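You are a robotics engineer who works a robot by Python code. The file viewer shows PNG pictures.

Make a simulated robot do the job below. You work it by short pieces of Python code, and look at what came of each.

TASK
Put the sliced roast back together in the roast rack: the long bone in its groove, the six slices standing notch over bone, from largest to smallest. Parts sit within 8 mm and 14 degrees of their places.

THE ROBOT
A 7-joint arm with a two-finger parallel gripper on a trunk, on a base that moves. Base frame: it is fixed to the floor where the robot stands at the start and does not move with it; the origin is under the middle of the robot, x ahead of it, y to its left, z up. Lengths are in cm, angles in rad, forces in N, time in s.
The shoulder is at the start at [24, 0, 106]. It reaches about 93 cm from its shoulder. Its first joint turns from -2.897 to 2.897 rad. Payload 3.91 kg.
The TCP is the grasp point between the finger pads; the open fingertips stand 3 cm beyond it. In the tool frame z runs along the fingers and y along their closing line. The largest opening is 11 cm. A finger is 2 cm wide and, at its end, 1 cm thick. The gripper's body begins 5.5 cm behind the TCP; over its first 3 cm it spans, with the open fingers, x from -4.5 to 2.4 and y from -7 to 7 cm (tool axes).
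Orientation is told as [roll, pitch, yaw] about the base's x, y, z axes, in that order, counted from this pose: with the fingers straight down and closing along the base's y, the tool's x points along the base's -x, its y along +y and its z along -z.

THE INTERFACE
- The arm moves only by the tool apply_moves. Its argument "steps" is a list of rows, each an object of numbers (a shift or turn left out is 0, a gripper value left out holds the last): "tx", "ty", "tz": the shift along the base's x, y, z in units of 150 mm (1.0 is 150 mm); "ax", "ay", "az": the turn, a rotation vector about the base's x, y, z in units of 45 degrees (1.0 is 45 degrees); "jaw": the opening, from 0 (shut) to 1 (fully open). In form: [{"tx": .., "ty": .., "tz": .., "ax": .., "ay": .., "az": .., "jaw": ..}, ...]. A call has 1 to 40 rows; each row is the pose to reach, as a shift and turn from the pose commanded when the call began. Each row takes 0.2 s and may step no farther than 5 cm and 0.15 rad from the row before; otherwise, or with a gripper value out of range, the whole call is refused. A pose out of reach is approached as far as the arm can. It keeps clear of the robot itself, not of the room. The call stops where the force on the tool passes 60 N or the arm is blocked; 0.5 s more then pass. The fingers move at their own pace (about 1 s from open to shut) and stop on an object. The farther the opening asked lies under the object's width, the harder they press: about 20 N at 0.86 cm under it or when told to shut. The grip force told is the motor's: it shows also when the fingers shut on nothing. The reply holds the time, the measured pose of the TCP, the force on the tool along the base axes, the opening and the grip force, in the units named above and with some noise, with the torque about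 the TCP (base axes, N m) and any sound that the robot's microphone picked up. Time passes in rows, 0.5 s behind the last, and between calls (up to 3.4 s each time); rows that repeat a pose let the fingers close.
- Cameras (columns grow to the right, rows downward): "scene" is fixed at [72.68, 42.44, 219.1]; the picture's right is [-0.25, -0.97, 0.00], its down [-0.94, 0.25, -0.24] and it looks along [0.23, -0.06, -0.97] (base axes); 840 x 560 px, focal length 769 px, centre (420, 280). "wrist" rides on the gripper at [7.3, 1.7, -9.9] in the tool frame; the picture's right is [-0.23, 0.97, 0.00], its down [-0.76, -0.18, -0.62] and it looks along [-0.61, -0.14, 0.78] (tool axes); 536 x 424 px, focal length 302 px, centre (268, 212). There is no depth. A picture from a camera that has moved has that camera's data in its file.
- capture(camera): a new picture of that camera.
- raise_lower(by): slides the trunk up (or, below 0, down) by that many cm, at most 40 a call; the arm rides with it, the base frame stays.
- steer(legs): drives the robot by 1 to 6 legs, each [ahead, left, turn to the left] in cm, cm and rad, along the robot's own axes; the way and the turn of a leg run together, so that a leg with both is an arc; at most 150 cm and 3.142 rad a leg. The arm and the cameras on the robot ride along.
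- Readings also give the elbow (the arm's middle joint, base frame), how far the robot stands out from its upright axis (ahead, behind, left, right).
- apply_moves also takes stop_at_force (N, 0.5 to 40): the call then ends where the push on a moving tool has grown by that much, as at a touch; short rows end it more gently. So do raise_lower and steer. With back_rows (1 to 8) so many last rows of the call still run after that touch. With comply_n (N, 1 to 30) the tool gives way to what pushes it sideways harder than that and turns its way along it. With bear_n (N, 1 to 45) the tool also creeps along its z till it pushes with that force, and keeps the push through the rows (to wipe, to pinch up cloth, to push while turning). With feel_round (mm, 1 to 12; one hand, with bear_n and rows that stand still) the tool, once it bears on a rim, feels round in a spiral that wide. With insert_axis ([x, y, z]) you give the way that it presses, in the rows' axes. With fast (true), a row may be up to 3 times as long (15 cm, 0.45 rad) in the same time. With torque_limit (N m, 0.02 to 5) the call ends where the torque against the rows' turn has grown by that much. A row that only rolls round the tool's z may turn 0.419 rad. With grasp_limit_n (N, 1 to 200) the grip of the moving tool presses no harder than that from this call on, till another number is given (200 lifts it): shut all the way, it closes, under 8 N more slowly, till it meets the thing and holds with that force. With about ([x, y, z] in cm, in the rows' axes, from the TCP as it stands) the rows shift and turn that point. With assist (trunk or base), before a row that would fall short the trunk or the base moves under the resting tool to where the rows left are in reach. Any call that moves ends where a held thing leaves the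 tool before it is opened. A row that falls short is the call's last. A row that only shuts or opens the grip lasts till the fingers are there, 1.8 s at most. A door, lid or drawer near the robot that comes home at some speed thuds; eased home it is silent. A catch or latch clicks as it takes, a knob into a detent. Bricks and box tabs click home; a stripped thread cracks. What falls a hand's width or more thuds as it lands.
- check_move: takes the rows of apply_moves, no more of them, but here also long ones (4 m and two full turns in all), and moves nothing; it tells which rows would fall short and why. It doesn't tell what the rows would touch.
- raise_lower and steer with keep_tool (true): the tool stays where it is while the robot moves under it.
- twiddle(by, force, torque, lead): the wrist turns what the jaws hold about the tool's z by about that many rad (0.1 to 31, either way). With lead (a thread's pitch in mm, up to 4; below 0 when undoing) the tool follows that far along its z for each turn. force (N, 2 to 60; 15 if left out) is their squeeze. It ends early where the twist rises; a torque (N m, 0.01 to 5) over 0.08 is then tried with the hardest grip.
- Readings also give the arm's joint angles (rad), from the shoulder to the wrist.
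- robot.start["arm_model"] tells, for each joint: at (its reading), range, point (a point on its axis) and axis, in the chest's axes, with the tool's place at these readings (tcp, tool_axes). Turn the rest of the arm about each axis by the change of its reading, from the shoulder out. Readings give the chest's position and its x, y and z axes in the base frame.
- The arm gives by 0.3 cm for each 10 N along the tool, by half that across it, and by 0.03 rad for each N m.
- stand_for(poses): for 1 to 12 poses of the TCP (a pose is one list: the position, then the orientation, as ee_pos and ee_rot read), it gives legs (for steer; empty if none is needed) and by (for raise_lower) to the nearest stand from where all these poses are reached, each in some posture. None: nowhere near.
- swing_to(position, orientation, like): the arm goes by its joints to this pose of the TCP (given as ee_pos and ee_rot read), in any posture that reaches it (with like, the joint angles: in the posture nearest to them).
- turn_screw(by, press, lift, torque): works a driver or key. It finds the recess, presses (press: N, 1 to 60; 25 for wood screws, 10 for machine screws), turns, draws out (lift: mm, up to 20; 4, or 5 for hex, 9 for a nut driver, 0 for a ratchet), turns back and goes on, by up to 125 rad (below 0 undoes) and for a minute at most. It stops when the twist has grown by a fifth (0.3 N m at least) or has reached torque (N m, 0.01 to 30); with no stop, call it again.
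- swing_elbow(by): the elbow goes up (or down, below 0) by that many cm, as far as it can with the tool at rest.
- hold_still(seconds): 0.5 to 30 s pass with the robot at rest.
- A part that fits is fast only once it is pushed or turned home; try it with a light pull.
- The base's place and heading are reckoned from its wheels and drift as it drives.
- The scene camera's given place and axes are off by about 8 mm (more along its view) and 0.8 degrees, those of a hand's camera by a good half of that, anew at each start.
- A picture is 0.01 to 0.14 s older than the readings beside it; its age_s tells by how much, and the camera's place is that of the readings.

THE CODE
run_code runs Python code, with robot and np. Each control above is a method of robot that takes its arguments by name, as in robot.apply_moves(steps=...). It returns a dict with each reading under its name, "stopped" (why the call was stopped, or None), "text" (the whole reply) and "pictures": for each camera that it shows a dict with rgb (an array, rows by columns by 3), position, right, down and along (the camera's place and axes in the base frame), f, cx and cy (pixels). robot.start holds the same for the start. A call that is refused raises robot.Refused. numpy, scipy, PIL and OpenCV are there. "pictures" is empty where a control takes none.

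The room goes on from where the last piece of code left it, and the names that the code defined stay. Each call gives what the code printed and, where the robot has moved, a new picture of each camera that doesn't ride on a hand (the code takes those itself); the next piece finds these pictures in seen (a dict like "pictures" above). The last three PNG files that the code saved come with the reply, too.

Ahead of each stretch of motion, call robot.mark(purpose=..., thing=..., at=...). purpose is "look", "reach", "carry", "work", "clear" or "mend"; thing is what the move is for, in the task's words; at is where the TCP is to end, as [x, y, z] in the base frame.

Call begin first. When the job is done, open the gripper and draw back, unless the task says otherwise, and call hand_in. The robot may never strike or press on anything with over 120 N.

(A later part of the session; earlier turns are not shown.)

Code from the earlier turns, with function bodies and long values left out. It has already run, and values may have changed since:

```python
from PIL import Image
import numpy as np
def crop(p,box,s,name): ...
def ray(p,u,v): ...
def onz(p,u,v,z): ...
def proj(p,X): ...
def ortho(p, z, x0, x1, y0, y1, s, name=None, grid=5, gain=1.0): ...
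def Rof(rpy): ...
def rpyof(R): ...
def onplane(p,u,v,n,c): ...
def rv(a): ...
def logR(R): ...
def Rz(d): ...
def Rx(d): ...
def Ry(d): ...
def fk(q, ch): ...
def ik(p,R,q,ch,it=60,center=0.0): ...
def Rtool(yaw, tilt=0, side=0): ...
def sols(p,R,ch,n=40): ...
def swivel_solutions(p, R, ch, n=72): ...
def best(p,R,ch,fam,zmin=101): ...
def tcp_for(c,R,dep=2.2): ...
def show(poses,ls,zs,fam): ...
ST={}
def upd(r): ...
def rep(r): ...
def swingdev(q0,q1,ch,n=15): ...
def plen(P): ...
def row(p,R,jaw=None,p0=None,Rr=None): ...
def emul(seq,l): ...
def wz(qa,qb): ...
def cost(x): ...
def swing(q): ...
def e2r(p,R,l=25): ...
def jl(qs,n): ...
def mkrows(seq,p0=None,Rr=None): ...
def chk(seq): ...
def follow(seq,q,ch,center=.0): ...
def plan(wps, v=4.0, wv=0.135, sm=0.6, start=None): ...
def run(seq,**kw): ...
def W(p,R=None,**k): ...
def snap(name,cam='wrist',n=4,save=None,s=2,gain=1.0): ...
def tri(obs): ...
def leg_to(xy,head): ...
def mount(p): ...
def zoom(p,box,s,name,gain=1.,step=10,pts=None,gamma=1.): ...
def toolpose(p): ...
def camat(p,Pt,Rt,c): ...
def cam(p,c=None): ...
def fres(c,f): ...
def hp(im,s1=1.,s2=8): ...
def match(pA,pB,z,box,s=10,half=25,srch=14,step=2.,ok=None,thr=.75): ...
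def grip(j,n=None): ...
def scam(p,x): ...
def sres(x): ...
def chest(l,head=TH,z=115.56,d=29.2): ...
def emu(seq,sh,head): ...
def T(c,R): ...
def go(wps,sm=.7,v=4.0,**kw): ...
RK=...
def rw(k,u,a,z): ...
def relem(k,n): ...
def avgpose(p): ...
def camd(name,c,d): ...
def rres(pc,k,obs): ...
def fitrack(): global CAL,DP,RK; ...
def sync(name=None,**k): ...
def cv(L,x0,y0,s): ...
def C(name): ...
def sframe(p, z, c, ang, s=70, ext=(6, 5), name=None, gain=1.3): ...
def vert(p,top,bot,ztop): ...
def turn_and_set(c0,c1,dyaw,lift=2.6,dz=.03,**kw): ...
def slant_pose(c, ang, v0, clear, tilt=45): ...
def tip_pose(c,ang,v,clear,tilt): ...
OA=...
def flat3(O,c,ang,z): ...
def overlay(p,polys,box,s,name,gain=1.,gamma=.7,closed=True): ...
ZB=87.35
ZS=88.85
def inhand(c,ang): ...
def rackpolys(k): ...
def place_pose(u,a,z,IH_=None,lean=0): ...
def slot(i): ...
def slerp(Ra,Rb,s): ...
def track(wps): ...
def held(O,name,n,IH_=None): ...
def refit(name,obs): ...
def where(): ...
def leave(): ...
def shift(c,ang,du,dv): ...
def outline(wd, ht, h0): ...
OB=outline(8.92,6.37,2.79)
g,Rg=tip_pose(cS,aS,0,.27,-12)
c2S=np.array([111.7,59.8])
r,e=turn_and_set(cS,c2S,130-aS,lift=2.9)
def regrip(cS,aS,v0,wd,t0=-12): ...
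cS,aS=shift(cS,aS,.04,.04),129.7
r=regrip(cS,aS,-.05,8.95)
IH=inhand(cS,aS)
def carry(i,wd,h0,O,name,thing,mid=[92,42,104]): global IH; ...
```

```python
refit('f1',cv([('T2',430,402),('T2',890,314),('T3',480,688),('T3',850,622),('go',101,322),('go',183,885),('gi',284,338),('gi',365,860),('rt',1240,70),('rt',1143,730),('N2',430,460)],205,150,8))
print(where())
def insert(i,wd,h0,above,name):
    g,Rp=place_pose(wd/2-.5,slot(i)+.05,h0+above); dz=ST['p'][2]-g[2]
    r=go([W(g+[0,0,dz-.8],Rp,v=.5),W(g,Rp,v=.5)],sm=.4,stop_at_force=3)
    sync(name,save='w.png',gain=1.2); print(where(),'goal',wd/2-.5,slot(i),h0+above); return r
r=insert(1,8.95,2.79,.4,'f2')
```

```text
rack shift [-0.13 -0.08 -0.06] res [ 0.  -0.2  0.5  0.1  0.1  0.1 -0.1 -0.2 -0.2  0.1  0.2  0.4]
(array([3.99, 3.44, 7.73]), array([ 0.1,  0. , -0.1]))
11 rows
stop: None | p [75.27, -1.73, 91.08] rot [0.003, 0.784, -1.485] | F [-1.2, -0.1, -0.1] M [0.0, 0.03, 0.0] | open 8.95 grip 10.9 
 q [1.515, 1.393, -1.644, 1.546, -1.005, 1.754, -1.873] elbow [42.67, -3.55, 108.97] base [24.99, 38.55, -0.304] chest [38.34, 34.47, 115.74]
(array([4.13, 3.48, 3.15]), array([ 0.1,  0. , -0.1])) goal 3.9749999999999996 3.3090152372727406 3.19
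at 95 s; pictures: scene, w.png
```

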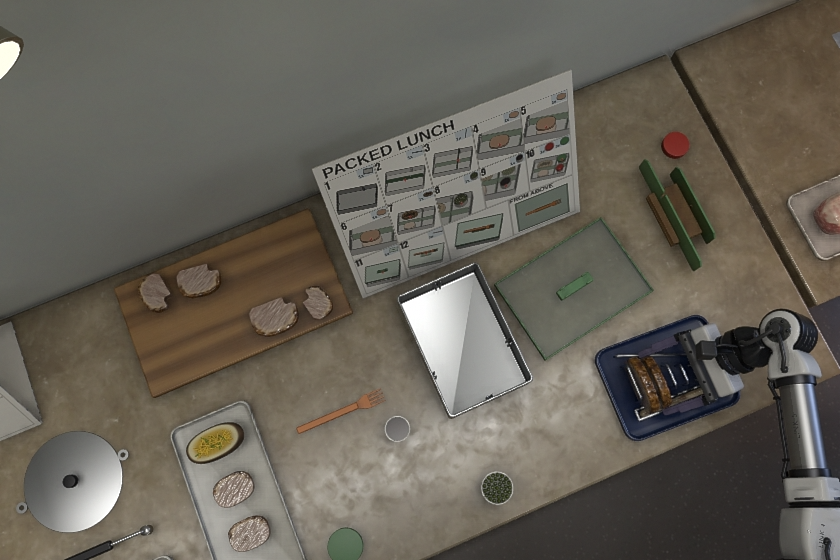

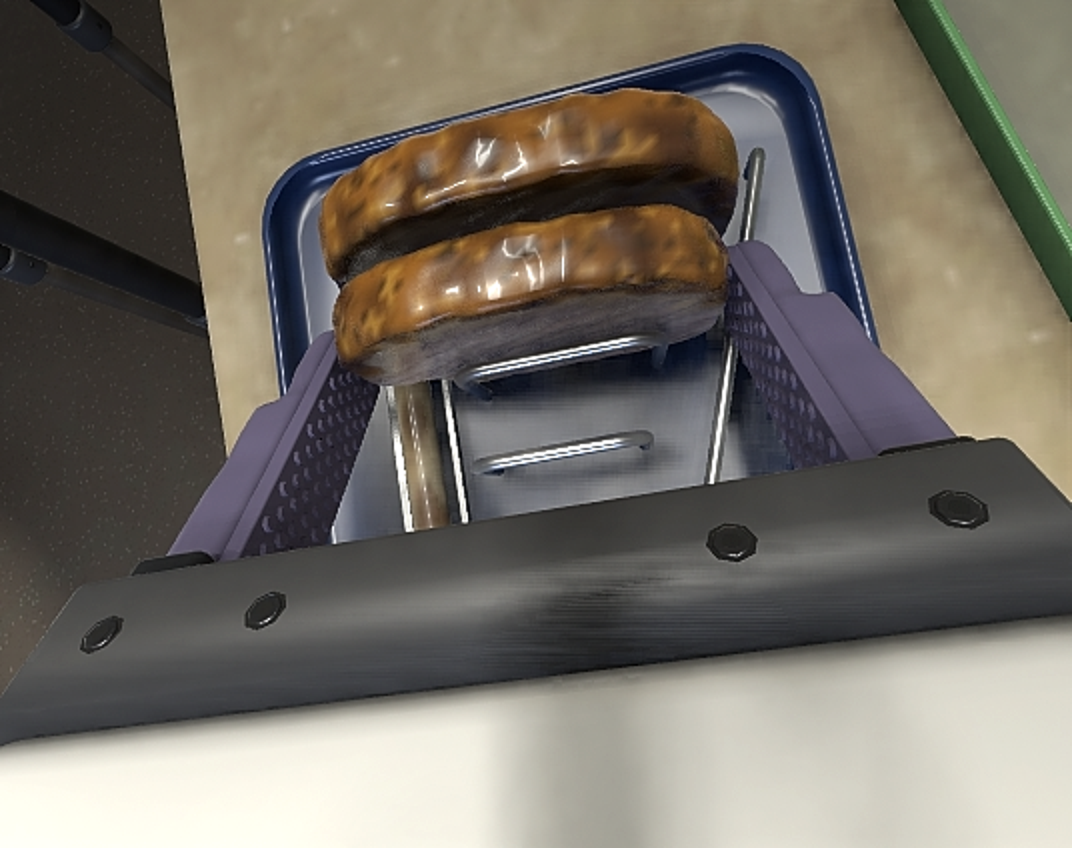

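```python
robot.mark(purpose='clear',thing='the second largest slice',at=(ST['p']-ST['R'][:,2]*3+[0,0,8]).round(1).tolist())
r=grip(10.0); sync('f3',save='w2.png',gain=1.2)
cS,aS=np.array([103.2,59.2]),186.6
Image.fromarray(np.vstack([sframe(C(n),88.65,cS,aS,80,ext=(8,4),gain=1.) for n in('c1','e3')])).save('o.png')
```

```text
stop: None | p [75.27, -1.72, 91.09] rot [0.003, 0.784, -1.485] | F [0.6, 0.1, 0.7] M [-0.02, 0.01, -0.01] | open 9.95 grip 0.1 
 q [1.515, 1.393, -1.644, 1.546, -1.005, 1.754, -1.873] elbow [42.67, -3.55, 108.97] base [24.99, 38.55, -0.304] chest [38.33, 34.48, 115.74]
at 96 s; pictures: scene, w2.png, o.png
```

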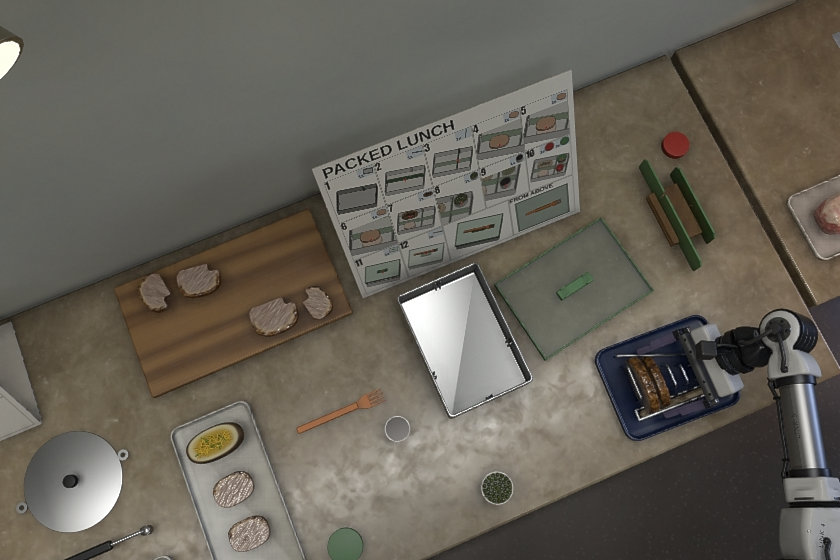

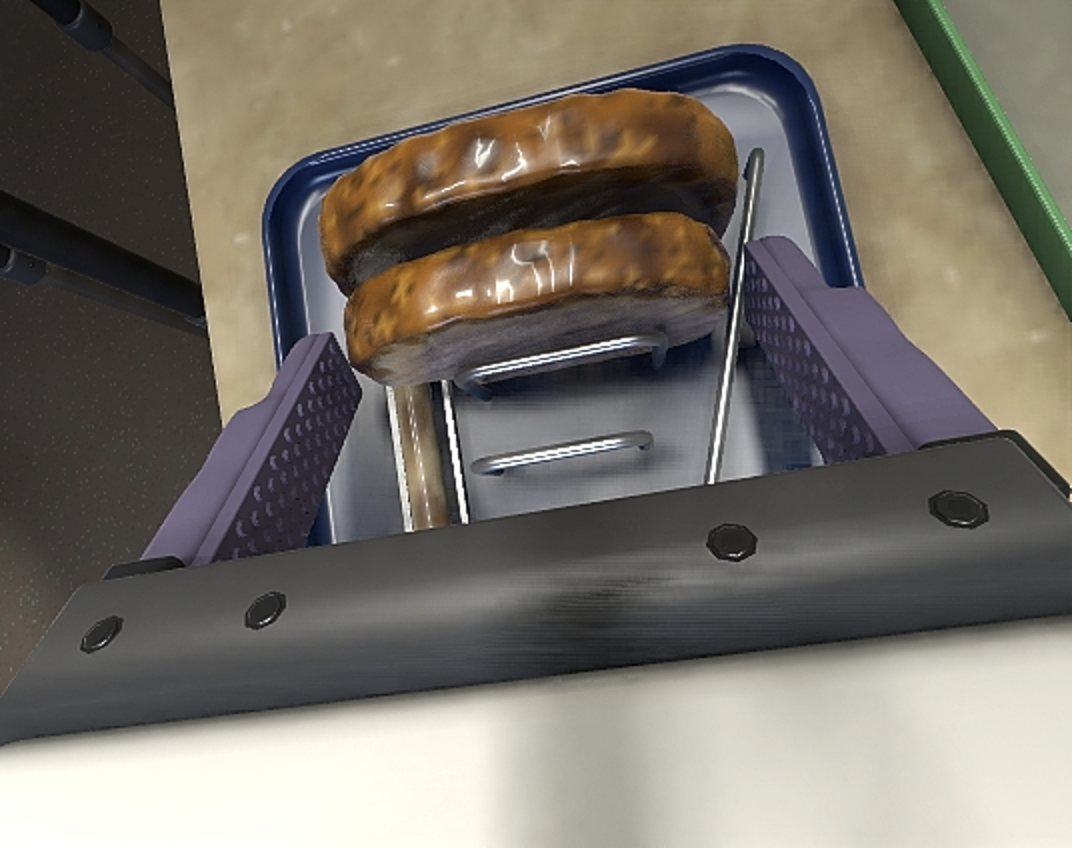

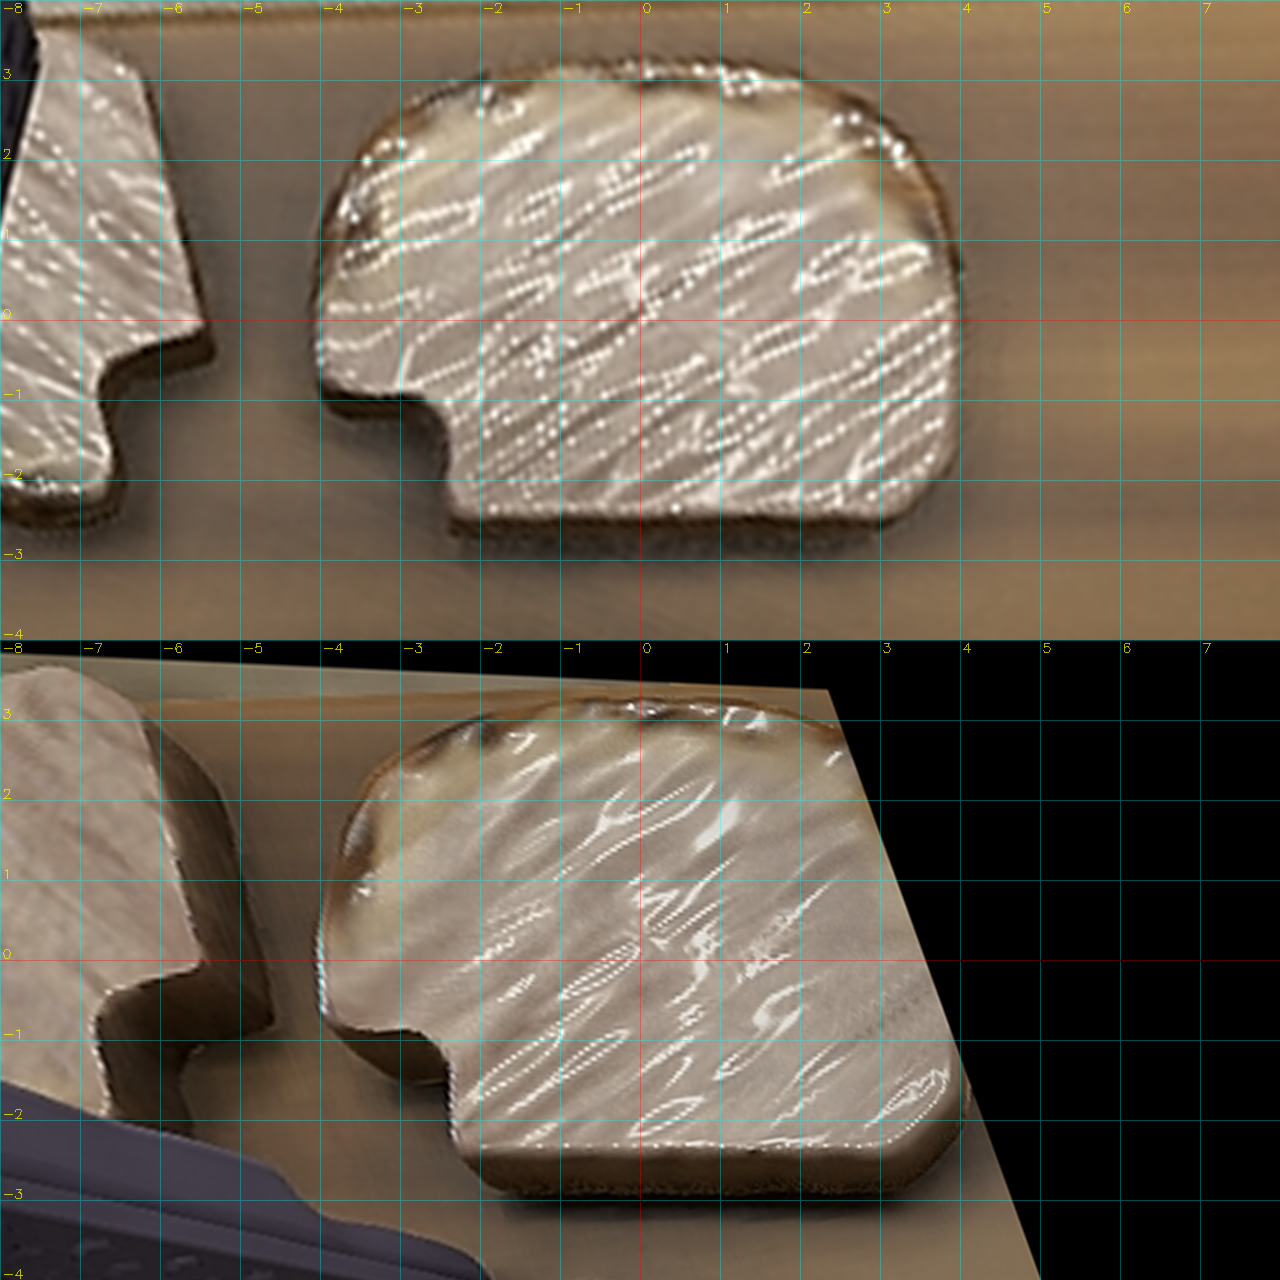

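```python
cS,aS=shift(cS,aS,-.04,.02),186.6; OC=outline(8.15,5.73,2.45)
g,Rs=slant_pose(shift(cS,aS,.17,0),aS,.15,.13); pv=g-Rs[:,2]*2.9
wp,p0,R_=leave()
wp+=[W([81,16,104],slerp(R_,Rs,.3)),W([92,46,102],slerp(R_,Rs,.85),jaw=8.8),W(pv-Rs[:,2]*2.5+[0,0,1],Rs),W(pv,Rs,v=1.6)]
track(wp)
robot.mark(purpose='reach',thing='the third slice',at=g.round(1).tolist())
r=go(wp,sm=.8); sync('g1',save='w.png',gain=1.2); print(ST['p'],pv)
overlay(C('g1'),[(flat3(OC,cS,aS,z),(0,200,255)) for z in(ZB,ZS)],(110,60,390,220),5,'z1.png',1.2,.7)
```

```text
[ 1.51  1.44 -1.65  1.53 -0.96  1.75 -1.89] el [ 43.  -4. 111.] wr [ 76. -17. 107.] tcp [75. -2. 93.]
[ 1.51  1.6  -1.57  1.62 -0.83  1.75 -1.85] el [ 43.  -4. 117.] wr [ 77. -15. 117.] tcp [ 76.  -1. 101.]
[ 1.45  1.64 -1.44  2.1  -1.01  1.44 -1.76] el [ 45.  -4. 119.] wr [ 80.   5. 122.] tcp [ 80.  14. 104.]
[ 1.14  1.72 -1.42  2.35 -1.4   1.23 -1.57] el [ 56.  -3. 121.] wr [ 81.  23. 122.] tcp [ 85.  28. 103.]
[ 0.64  1.8  -1.53  2.36 -1.89  1.27 -1.37] el [ 71.   5. 124.] wr [ 80.  40. 120.] tcp [ 91.  42. 102.]
[ 0.16  1.74 -1.77  2.12 -2.29  1.34 -1.36] el [ 81.  19. 121.] wr [ 83.  54. 112.] tcp [96. 55. 97.]
[ 0.03  1.67 -1.87  1.95 -2.42  1.3  -1.4 ] el [ 83.  23. 118.] wr [ 85.  57. 107.] tcp [100.  59.  92.]
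27 rows
stop: None | p [99.62, 58.59, 92.6] rot [0.003, -0.785, 0.108] | F [-0.1, -0.5, -0.3] M [0.0, -0.01, 0.01] | open 8.83 grip 0.0 
 q [-0.003, 1.772, -1.955, 1.955, -2.367, 1.218, -1.307] elbow [83.01, 24.2, 121.71] base [24.99, 38.55, -0.304] chest [38.37, 34.52, 115.87]
[99.57835452 58.68338134 92.46250568] [99.57432377 58.91136224 92.35903679]
at 102 s; pictures: scene, w.png, z1.png
```

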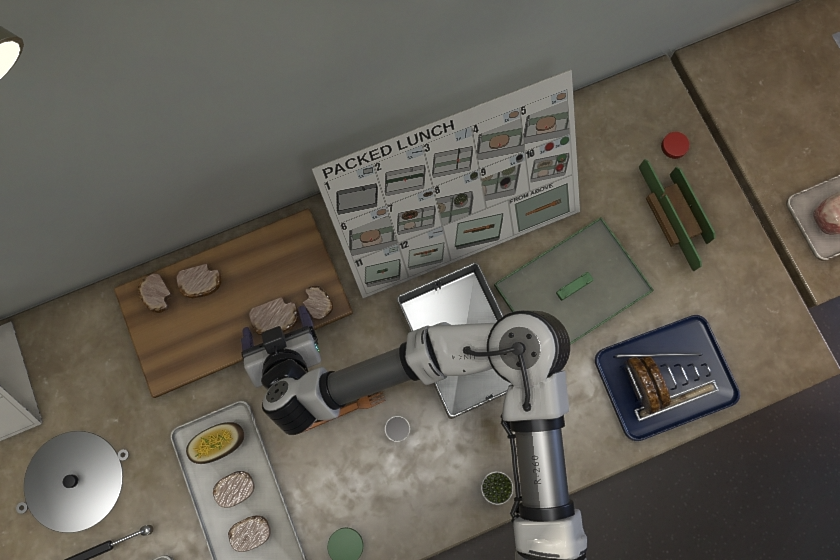

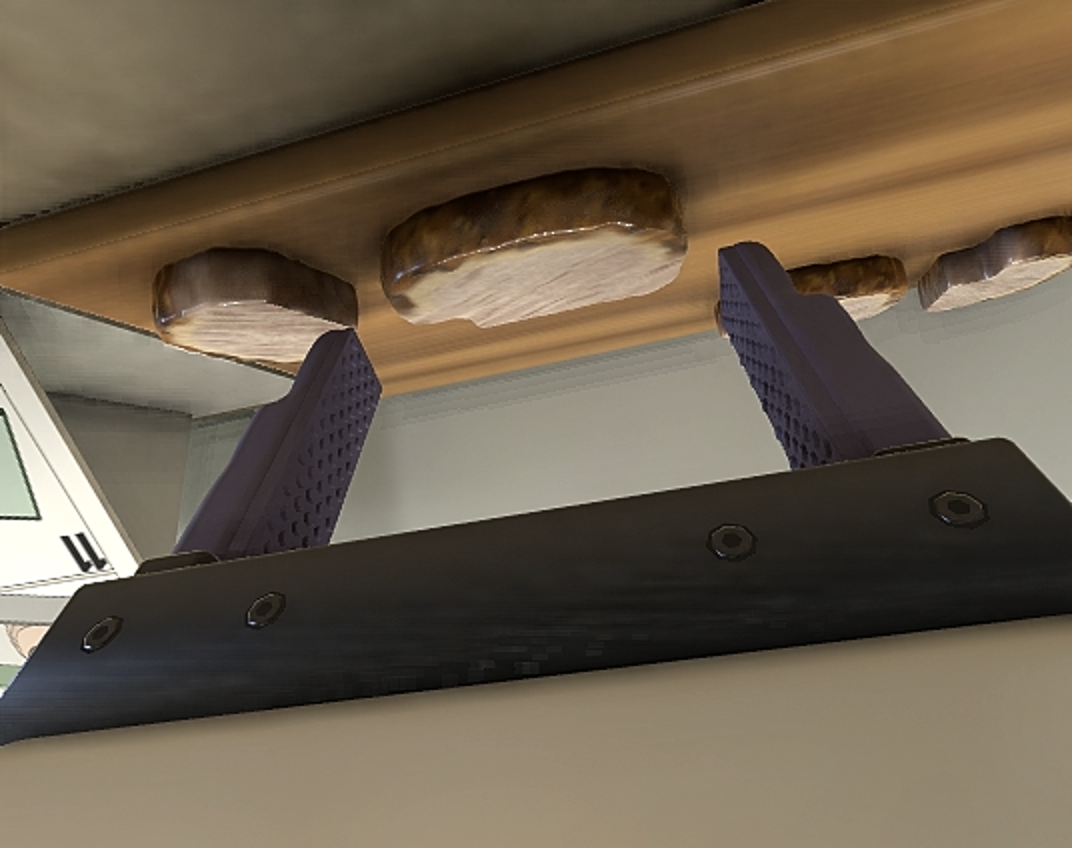

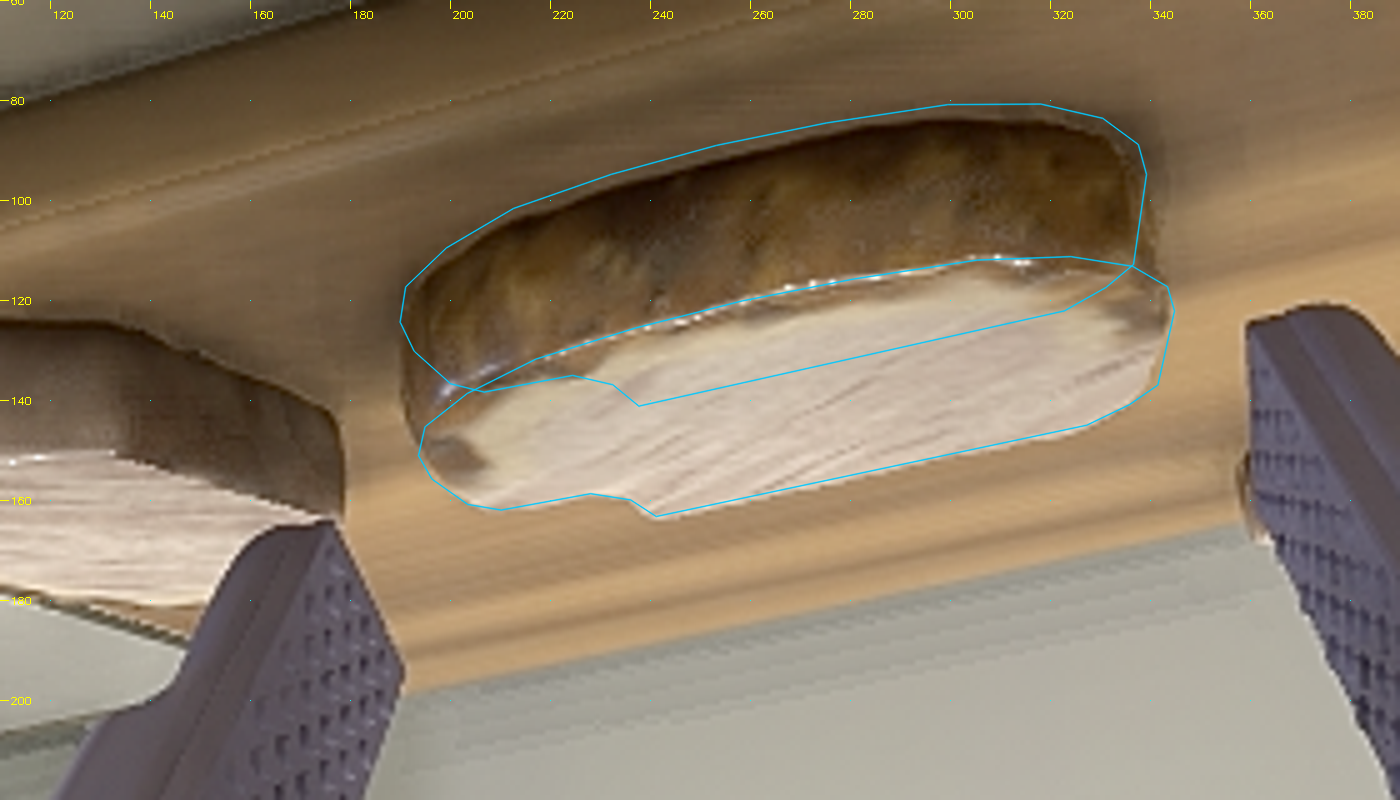

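```python
vd=Rz(aS)@np.array([1.,0,0]); g=g+[0,0,.04]
r=go([W(g+vd*1.4+[0,0,.45],Rs,v=.5),W(g,Rs,v=.45)],sm=.4,stop_at_force=4)
sync('g2',save='w.png',gain=1.2); print((ST['p']-g).round(2))
if not r['stopped'] and abs(ST['p'][2]-g[2])<.16:
    r=grip(0,12); sync('g3'); IH=inhand(cS,aS); print(IH[0]); IH[0][1]=0
    overlay(C('g3'),[(held(OC,'g3',n),(0,200,255)) for n in(-.75,.75)],(145,85,390,220),6,'z1.png',1.3,.7)
```

```text
9 rows
stop: None | p [101.73, 59.22, 90.36] rot [-0.008, -0.785, 0.123] | F [-0.6, 0.2, -0.1] M [0.01, 0.01, -0.02] | open 8.83 grip 0.1 
 q [-0.035, 1.731, -1.991, 1.869, -2.396, 1.175, -1.332] elbow [82.86, 25.2, 120.38] base [24.99, 38.55, -0.304] chest [38.35, 34.52, 115.88]
[ 0.05  0.1  -0.1 ]
stop: None | p [101.78, 59.18, 90.37] rot [-0.008, -0.787, 0.122] | F [0.0, 0.6, -0.4] M [0.01, 0.02, -0.05] | open 8.2 grip 10.3 
 q [-0.035, 1.731, -1.991, 1.868, -2.396, 1.175, -1.332] elbow [82.86, 25.2, 120.38] base [24.99, 38.55, -0.304] chest [38.36, 34.52, 115.87]
[ 0.49421202 -0.21235881  2.55637447]
at 105 s; pictures: scene, w.png, z1.png
```

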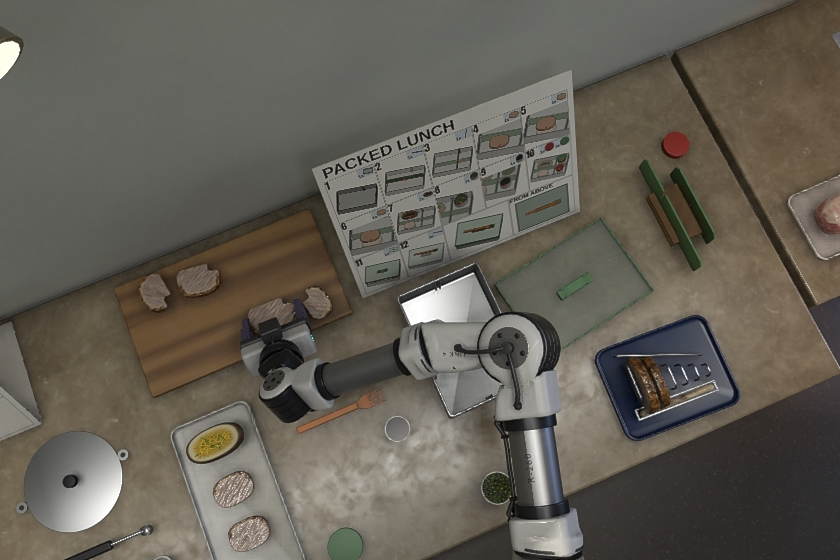

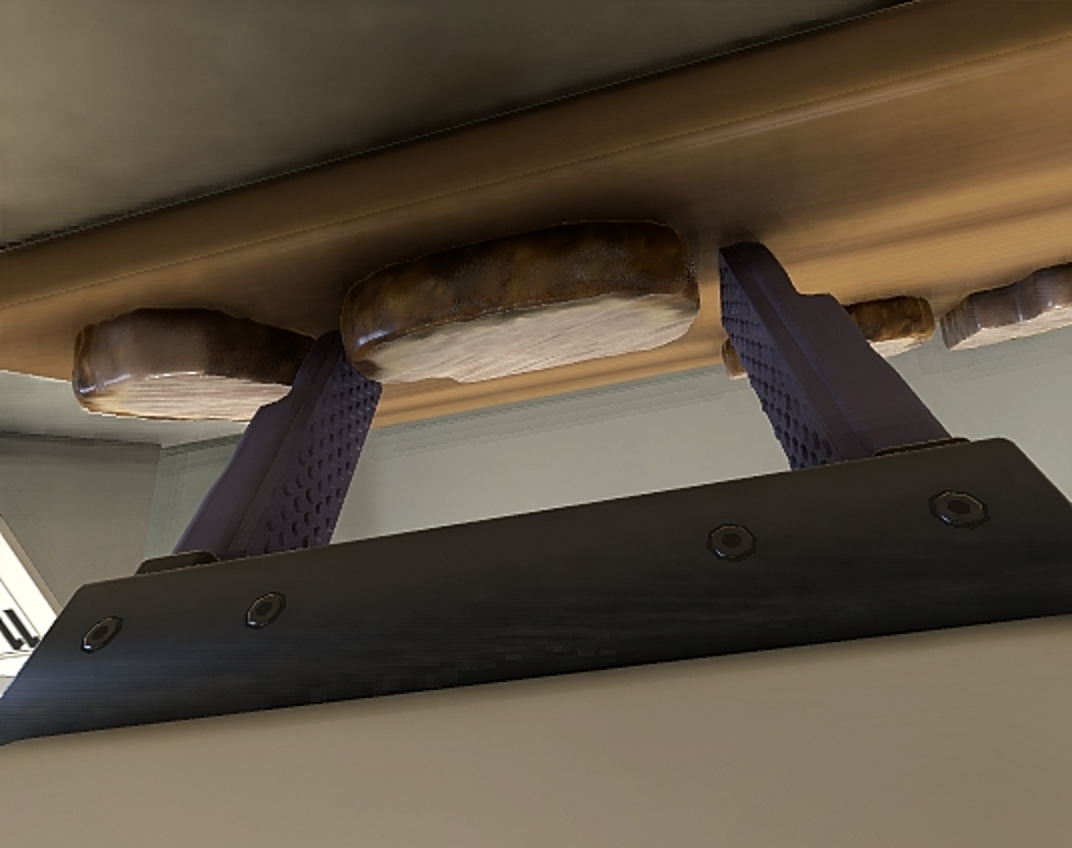

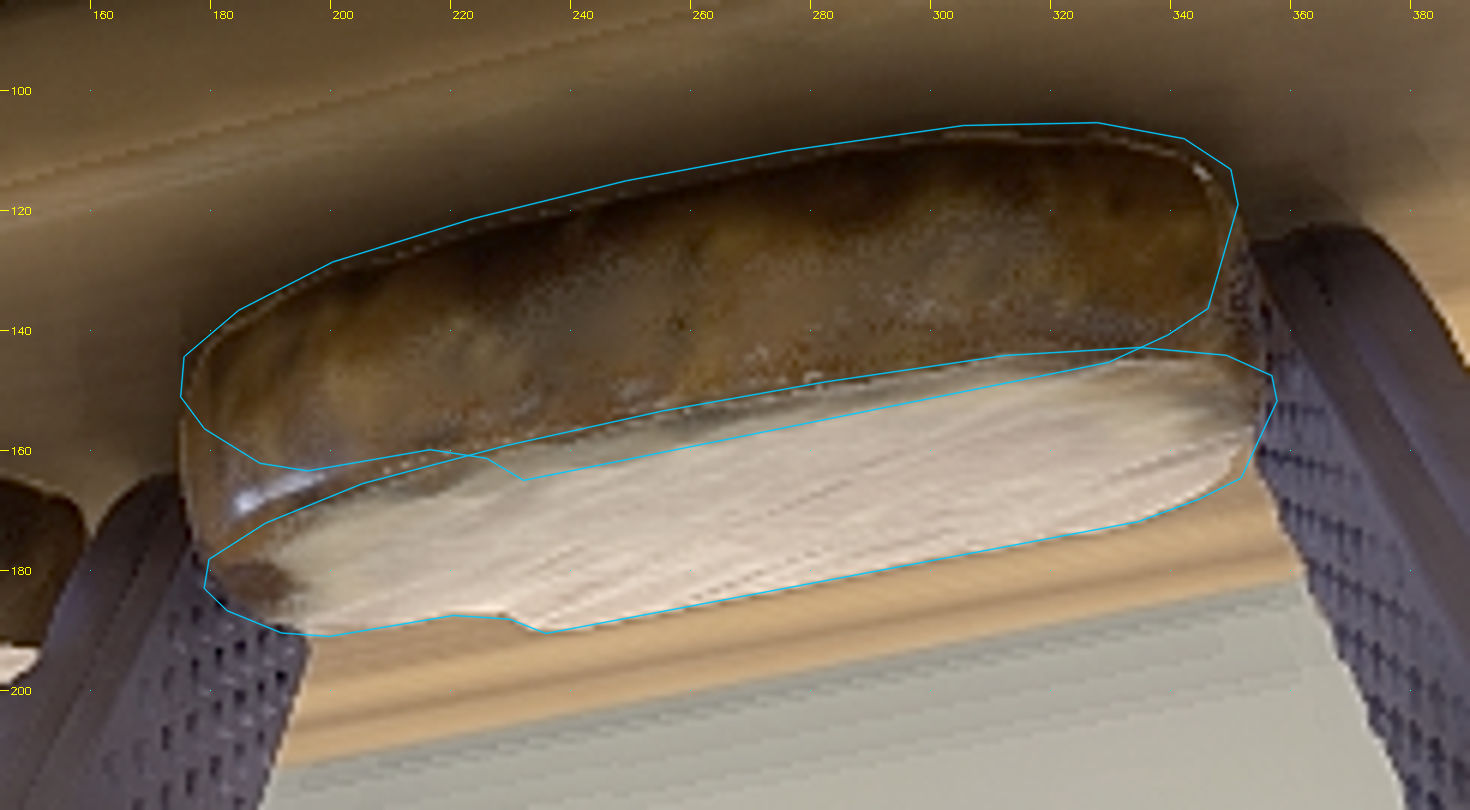

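```python
carry(2,8.18,2.45,OC,'h1','the third slice',mid=[89,40,103])
```

```text
26 rows
stop: None | p [74.72, -4.09, 94.94] rot [0.007, 0.787, -1.472] | F [0.4, -0.4, -1.1] M [-0.01, 0.02, -0.01] | open 8.2 grip 11.2 
 q [1.503, 1.522, -1.653, 1.496, -0.883, 1.784, -1.925] elbow [42.97, -4.31, 112.85] base [24.99, 38.55, -0.304] chest [38.4, 34.53, 114.74]
(array([3.56, 1.15, 7.02]), array([ 0.1, -0.2,  0.2])) goal 3.59 1.1066900842736276
at 110 s; pictures: scene, z1.png, z2.png
```

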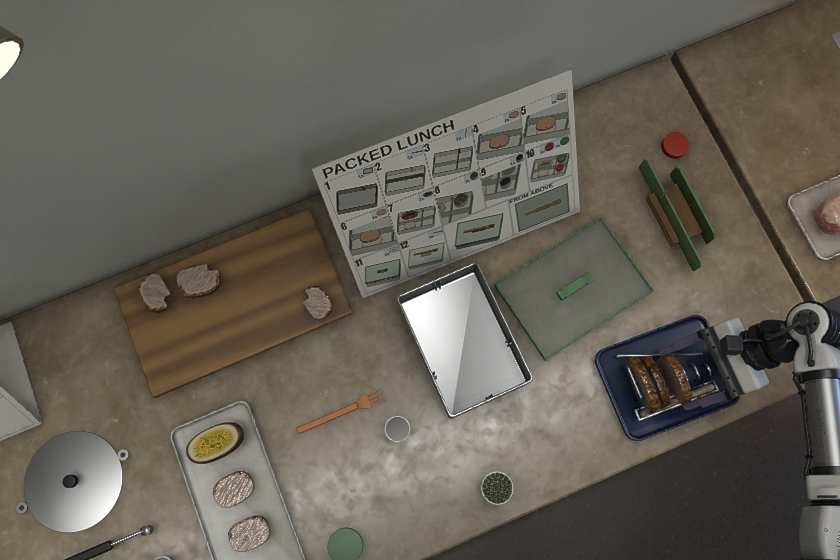

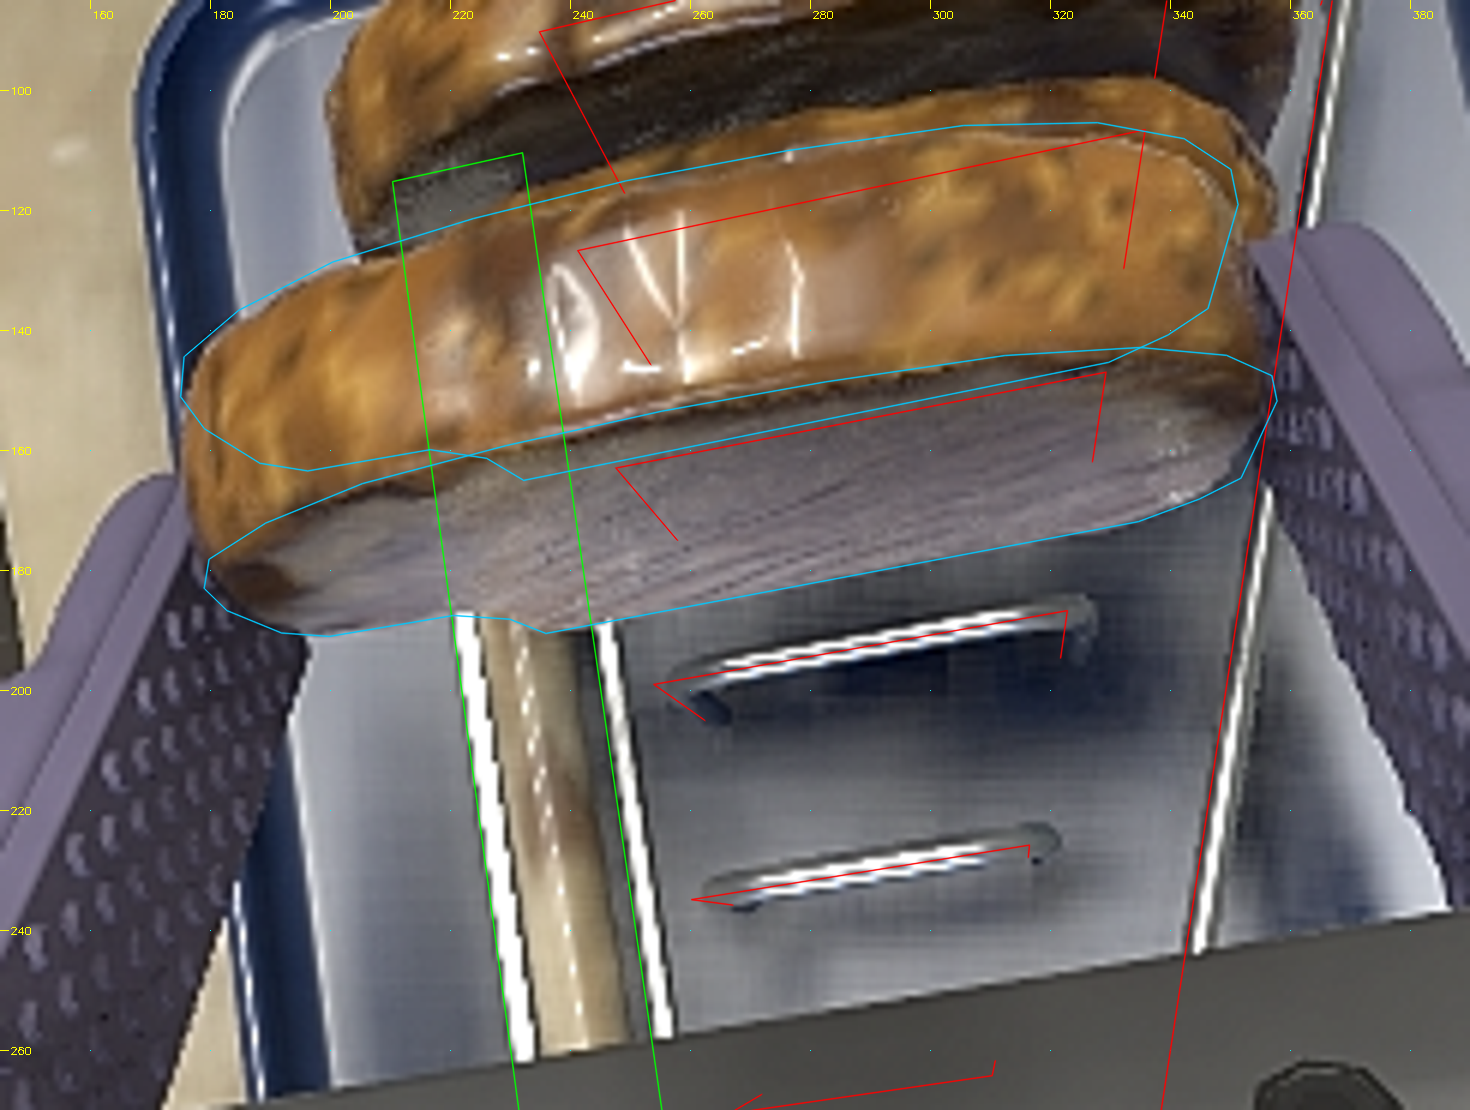

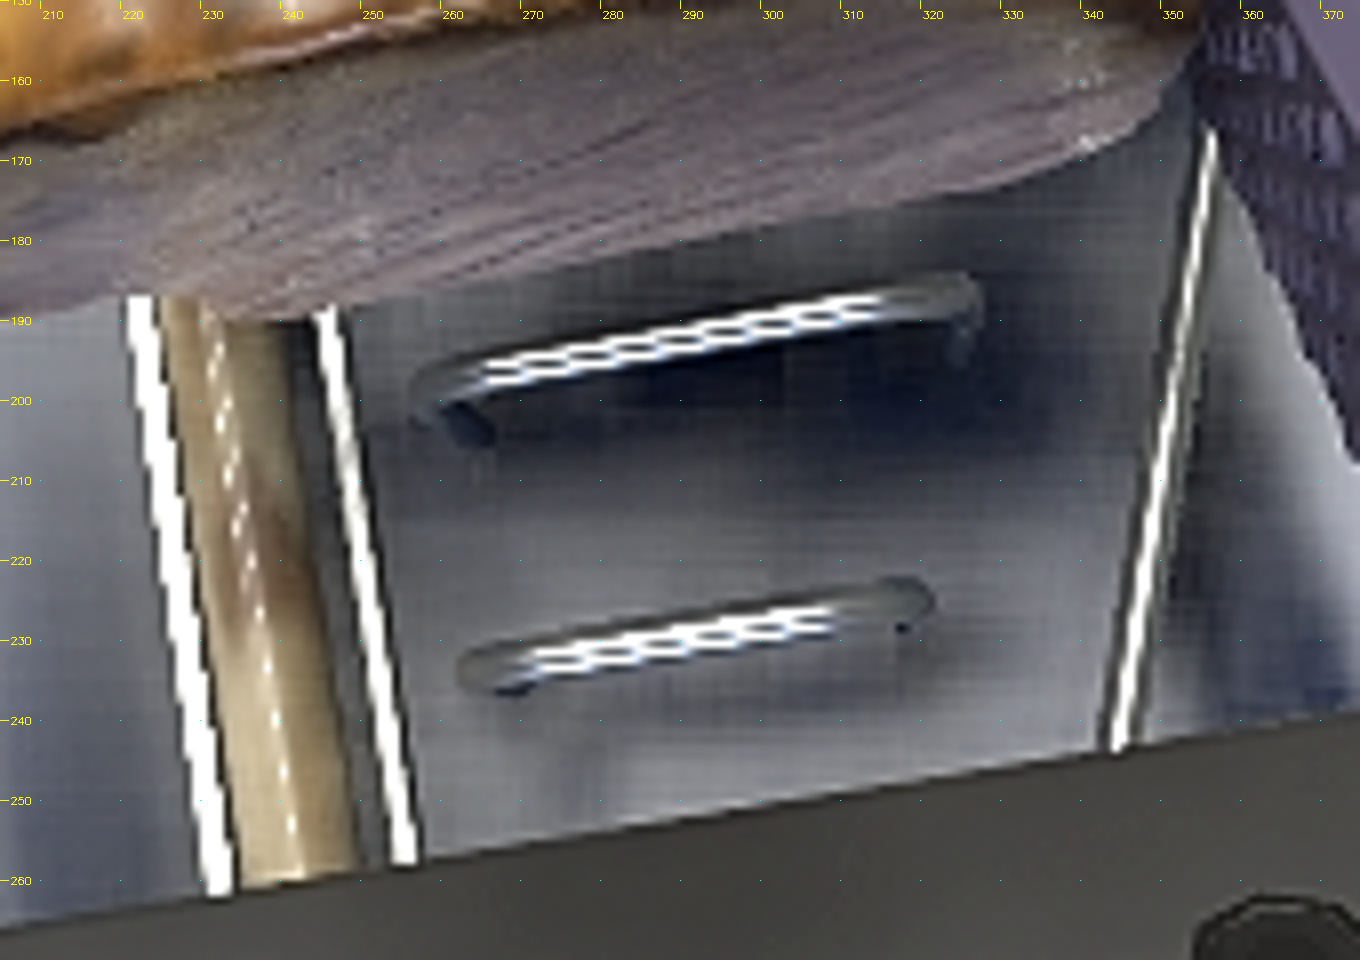

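```python
refit('h1',cv([('T3',500,370),('T3',860,306),('T4',550,660),('T4',815,617),('go',141,302),('go',218,885),('gi',325,315),('gi',405,855),('rt',1210,145),('rt',1120,735),('N3',480,433)],205,150,8))
print(where())
def lowest(h0): return h0+(IH[1].T@(np.array([-1,0,3.])-IH[0]))[1]
print(lowest(2.45))
r=insert(2,8.18,2.45,1.68-lowest(2.45),'h2')
```

```text
rack shift [ 0.16  0.03 -0.04] res [ 0.   0.   0.2  0.1 -0.2  0.1  0.1 -0.   0.3  0.2 -0.4  0.2]
(array([3.4 , 1.14, 7.02]), array([ 0.1, -0.2,  0.2]))
1.0804358782164618
10 rows
stop: None | p [74.88, -4.01, 91.17] rot [0.006, 0.786, -1.481] | F [0.0, 0.7, 0.1] M [-0.01, 0.03, -0.02] | open 8.2 grip 10.8 
 q [1.496, 1.466, -1.693, 1.471, -0.939, 1.749, -1.955] elbow [43.48, -4.0, 110.76] base [24.99, 38.55, -0.304] chest [38.4, 34.54, 114.74]
(array([3.54, 1.18, 3.16]), array([ 0.1, -0.2, -0.2])) goal 3.59 1.1066900842736276 3.049564121783538
at 113 s; pictures: scene, w.png
```

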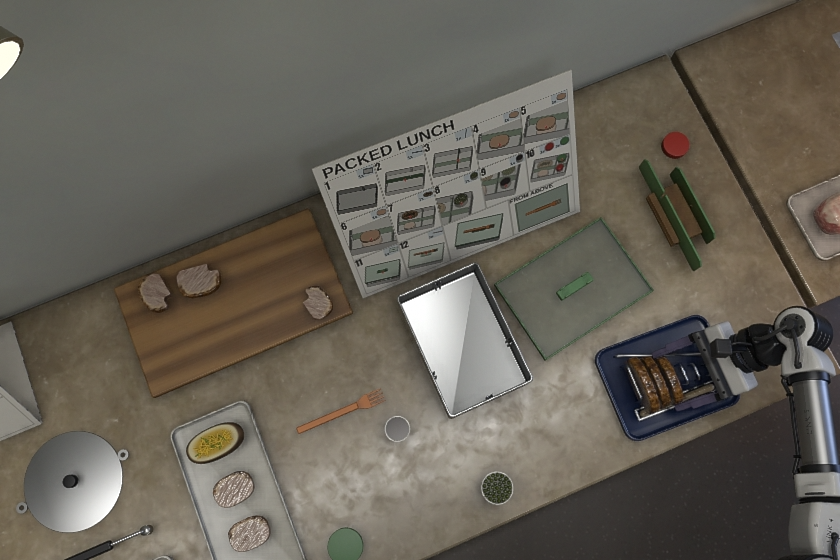

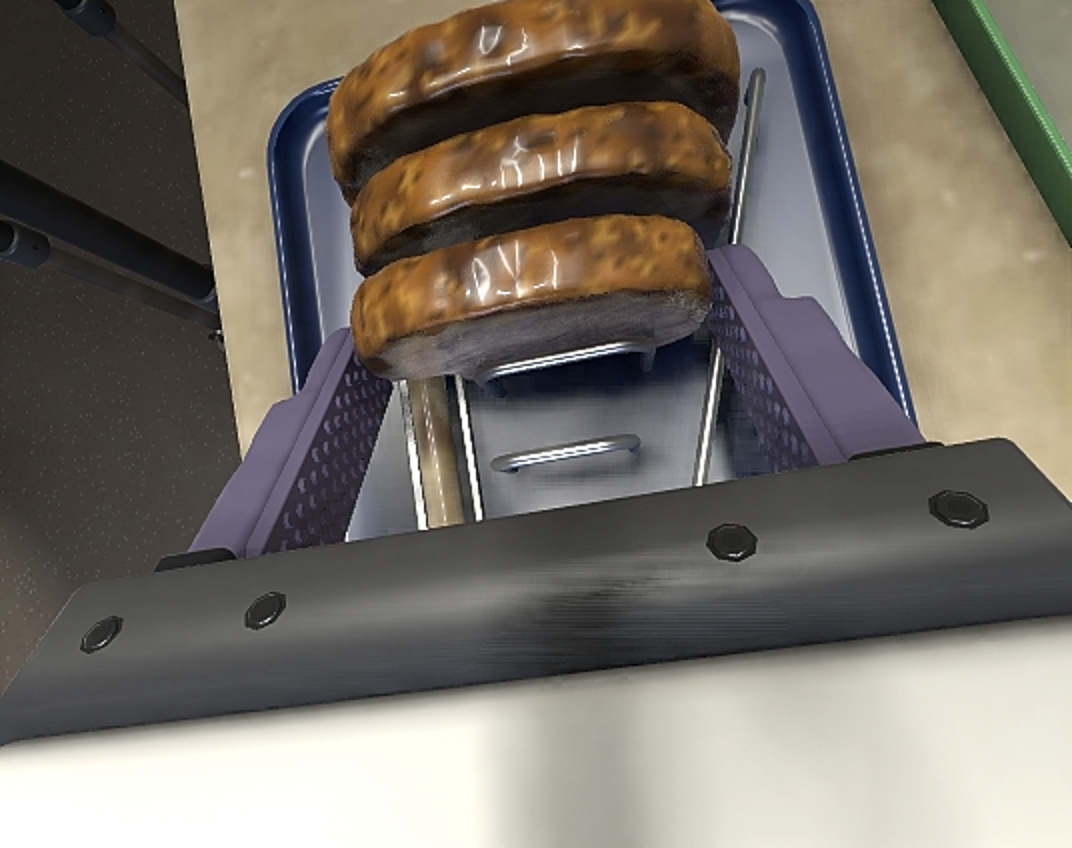

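```python
robot.mark(purpose='clear',thing='the third slice',at=(ST['p']-ST['R'][:,2]*3+[0,0,8]).round(1).tolist())
r=grip(9.2); sync('h3',save='w2.png',gain=1.2)
cS,aS=np.array([112.7,70.4]),180.5
Image.fromarray(np.vstack([sframe(C(n),88.65,cS,aS,75,ext=(9,4),gain=1.1) for n in('c1','c2')])).save('o.png')
```

```text
stop: None | p [74.88, -4.03, 91.16] rot [0.006, 0.786, -1.481] | F [-0.6, -0.3, 0.4] M [-0.02, -0.01, 0.02] | open 9.2 grip 0.0 
 q [1.494, 1.466, -1.693, 1.471, -0.939, 1.749, -1.957] elbow [43.36, -4.36, 110.66] base [24.99, 38.55, -0.304] chest [38.4, 34.54, 114.74]
at 114 s; pictures: scene, w2.png, o.png
```

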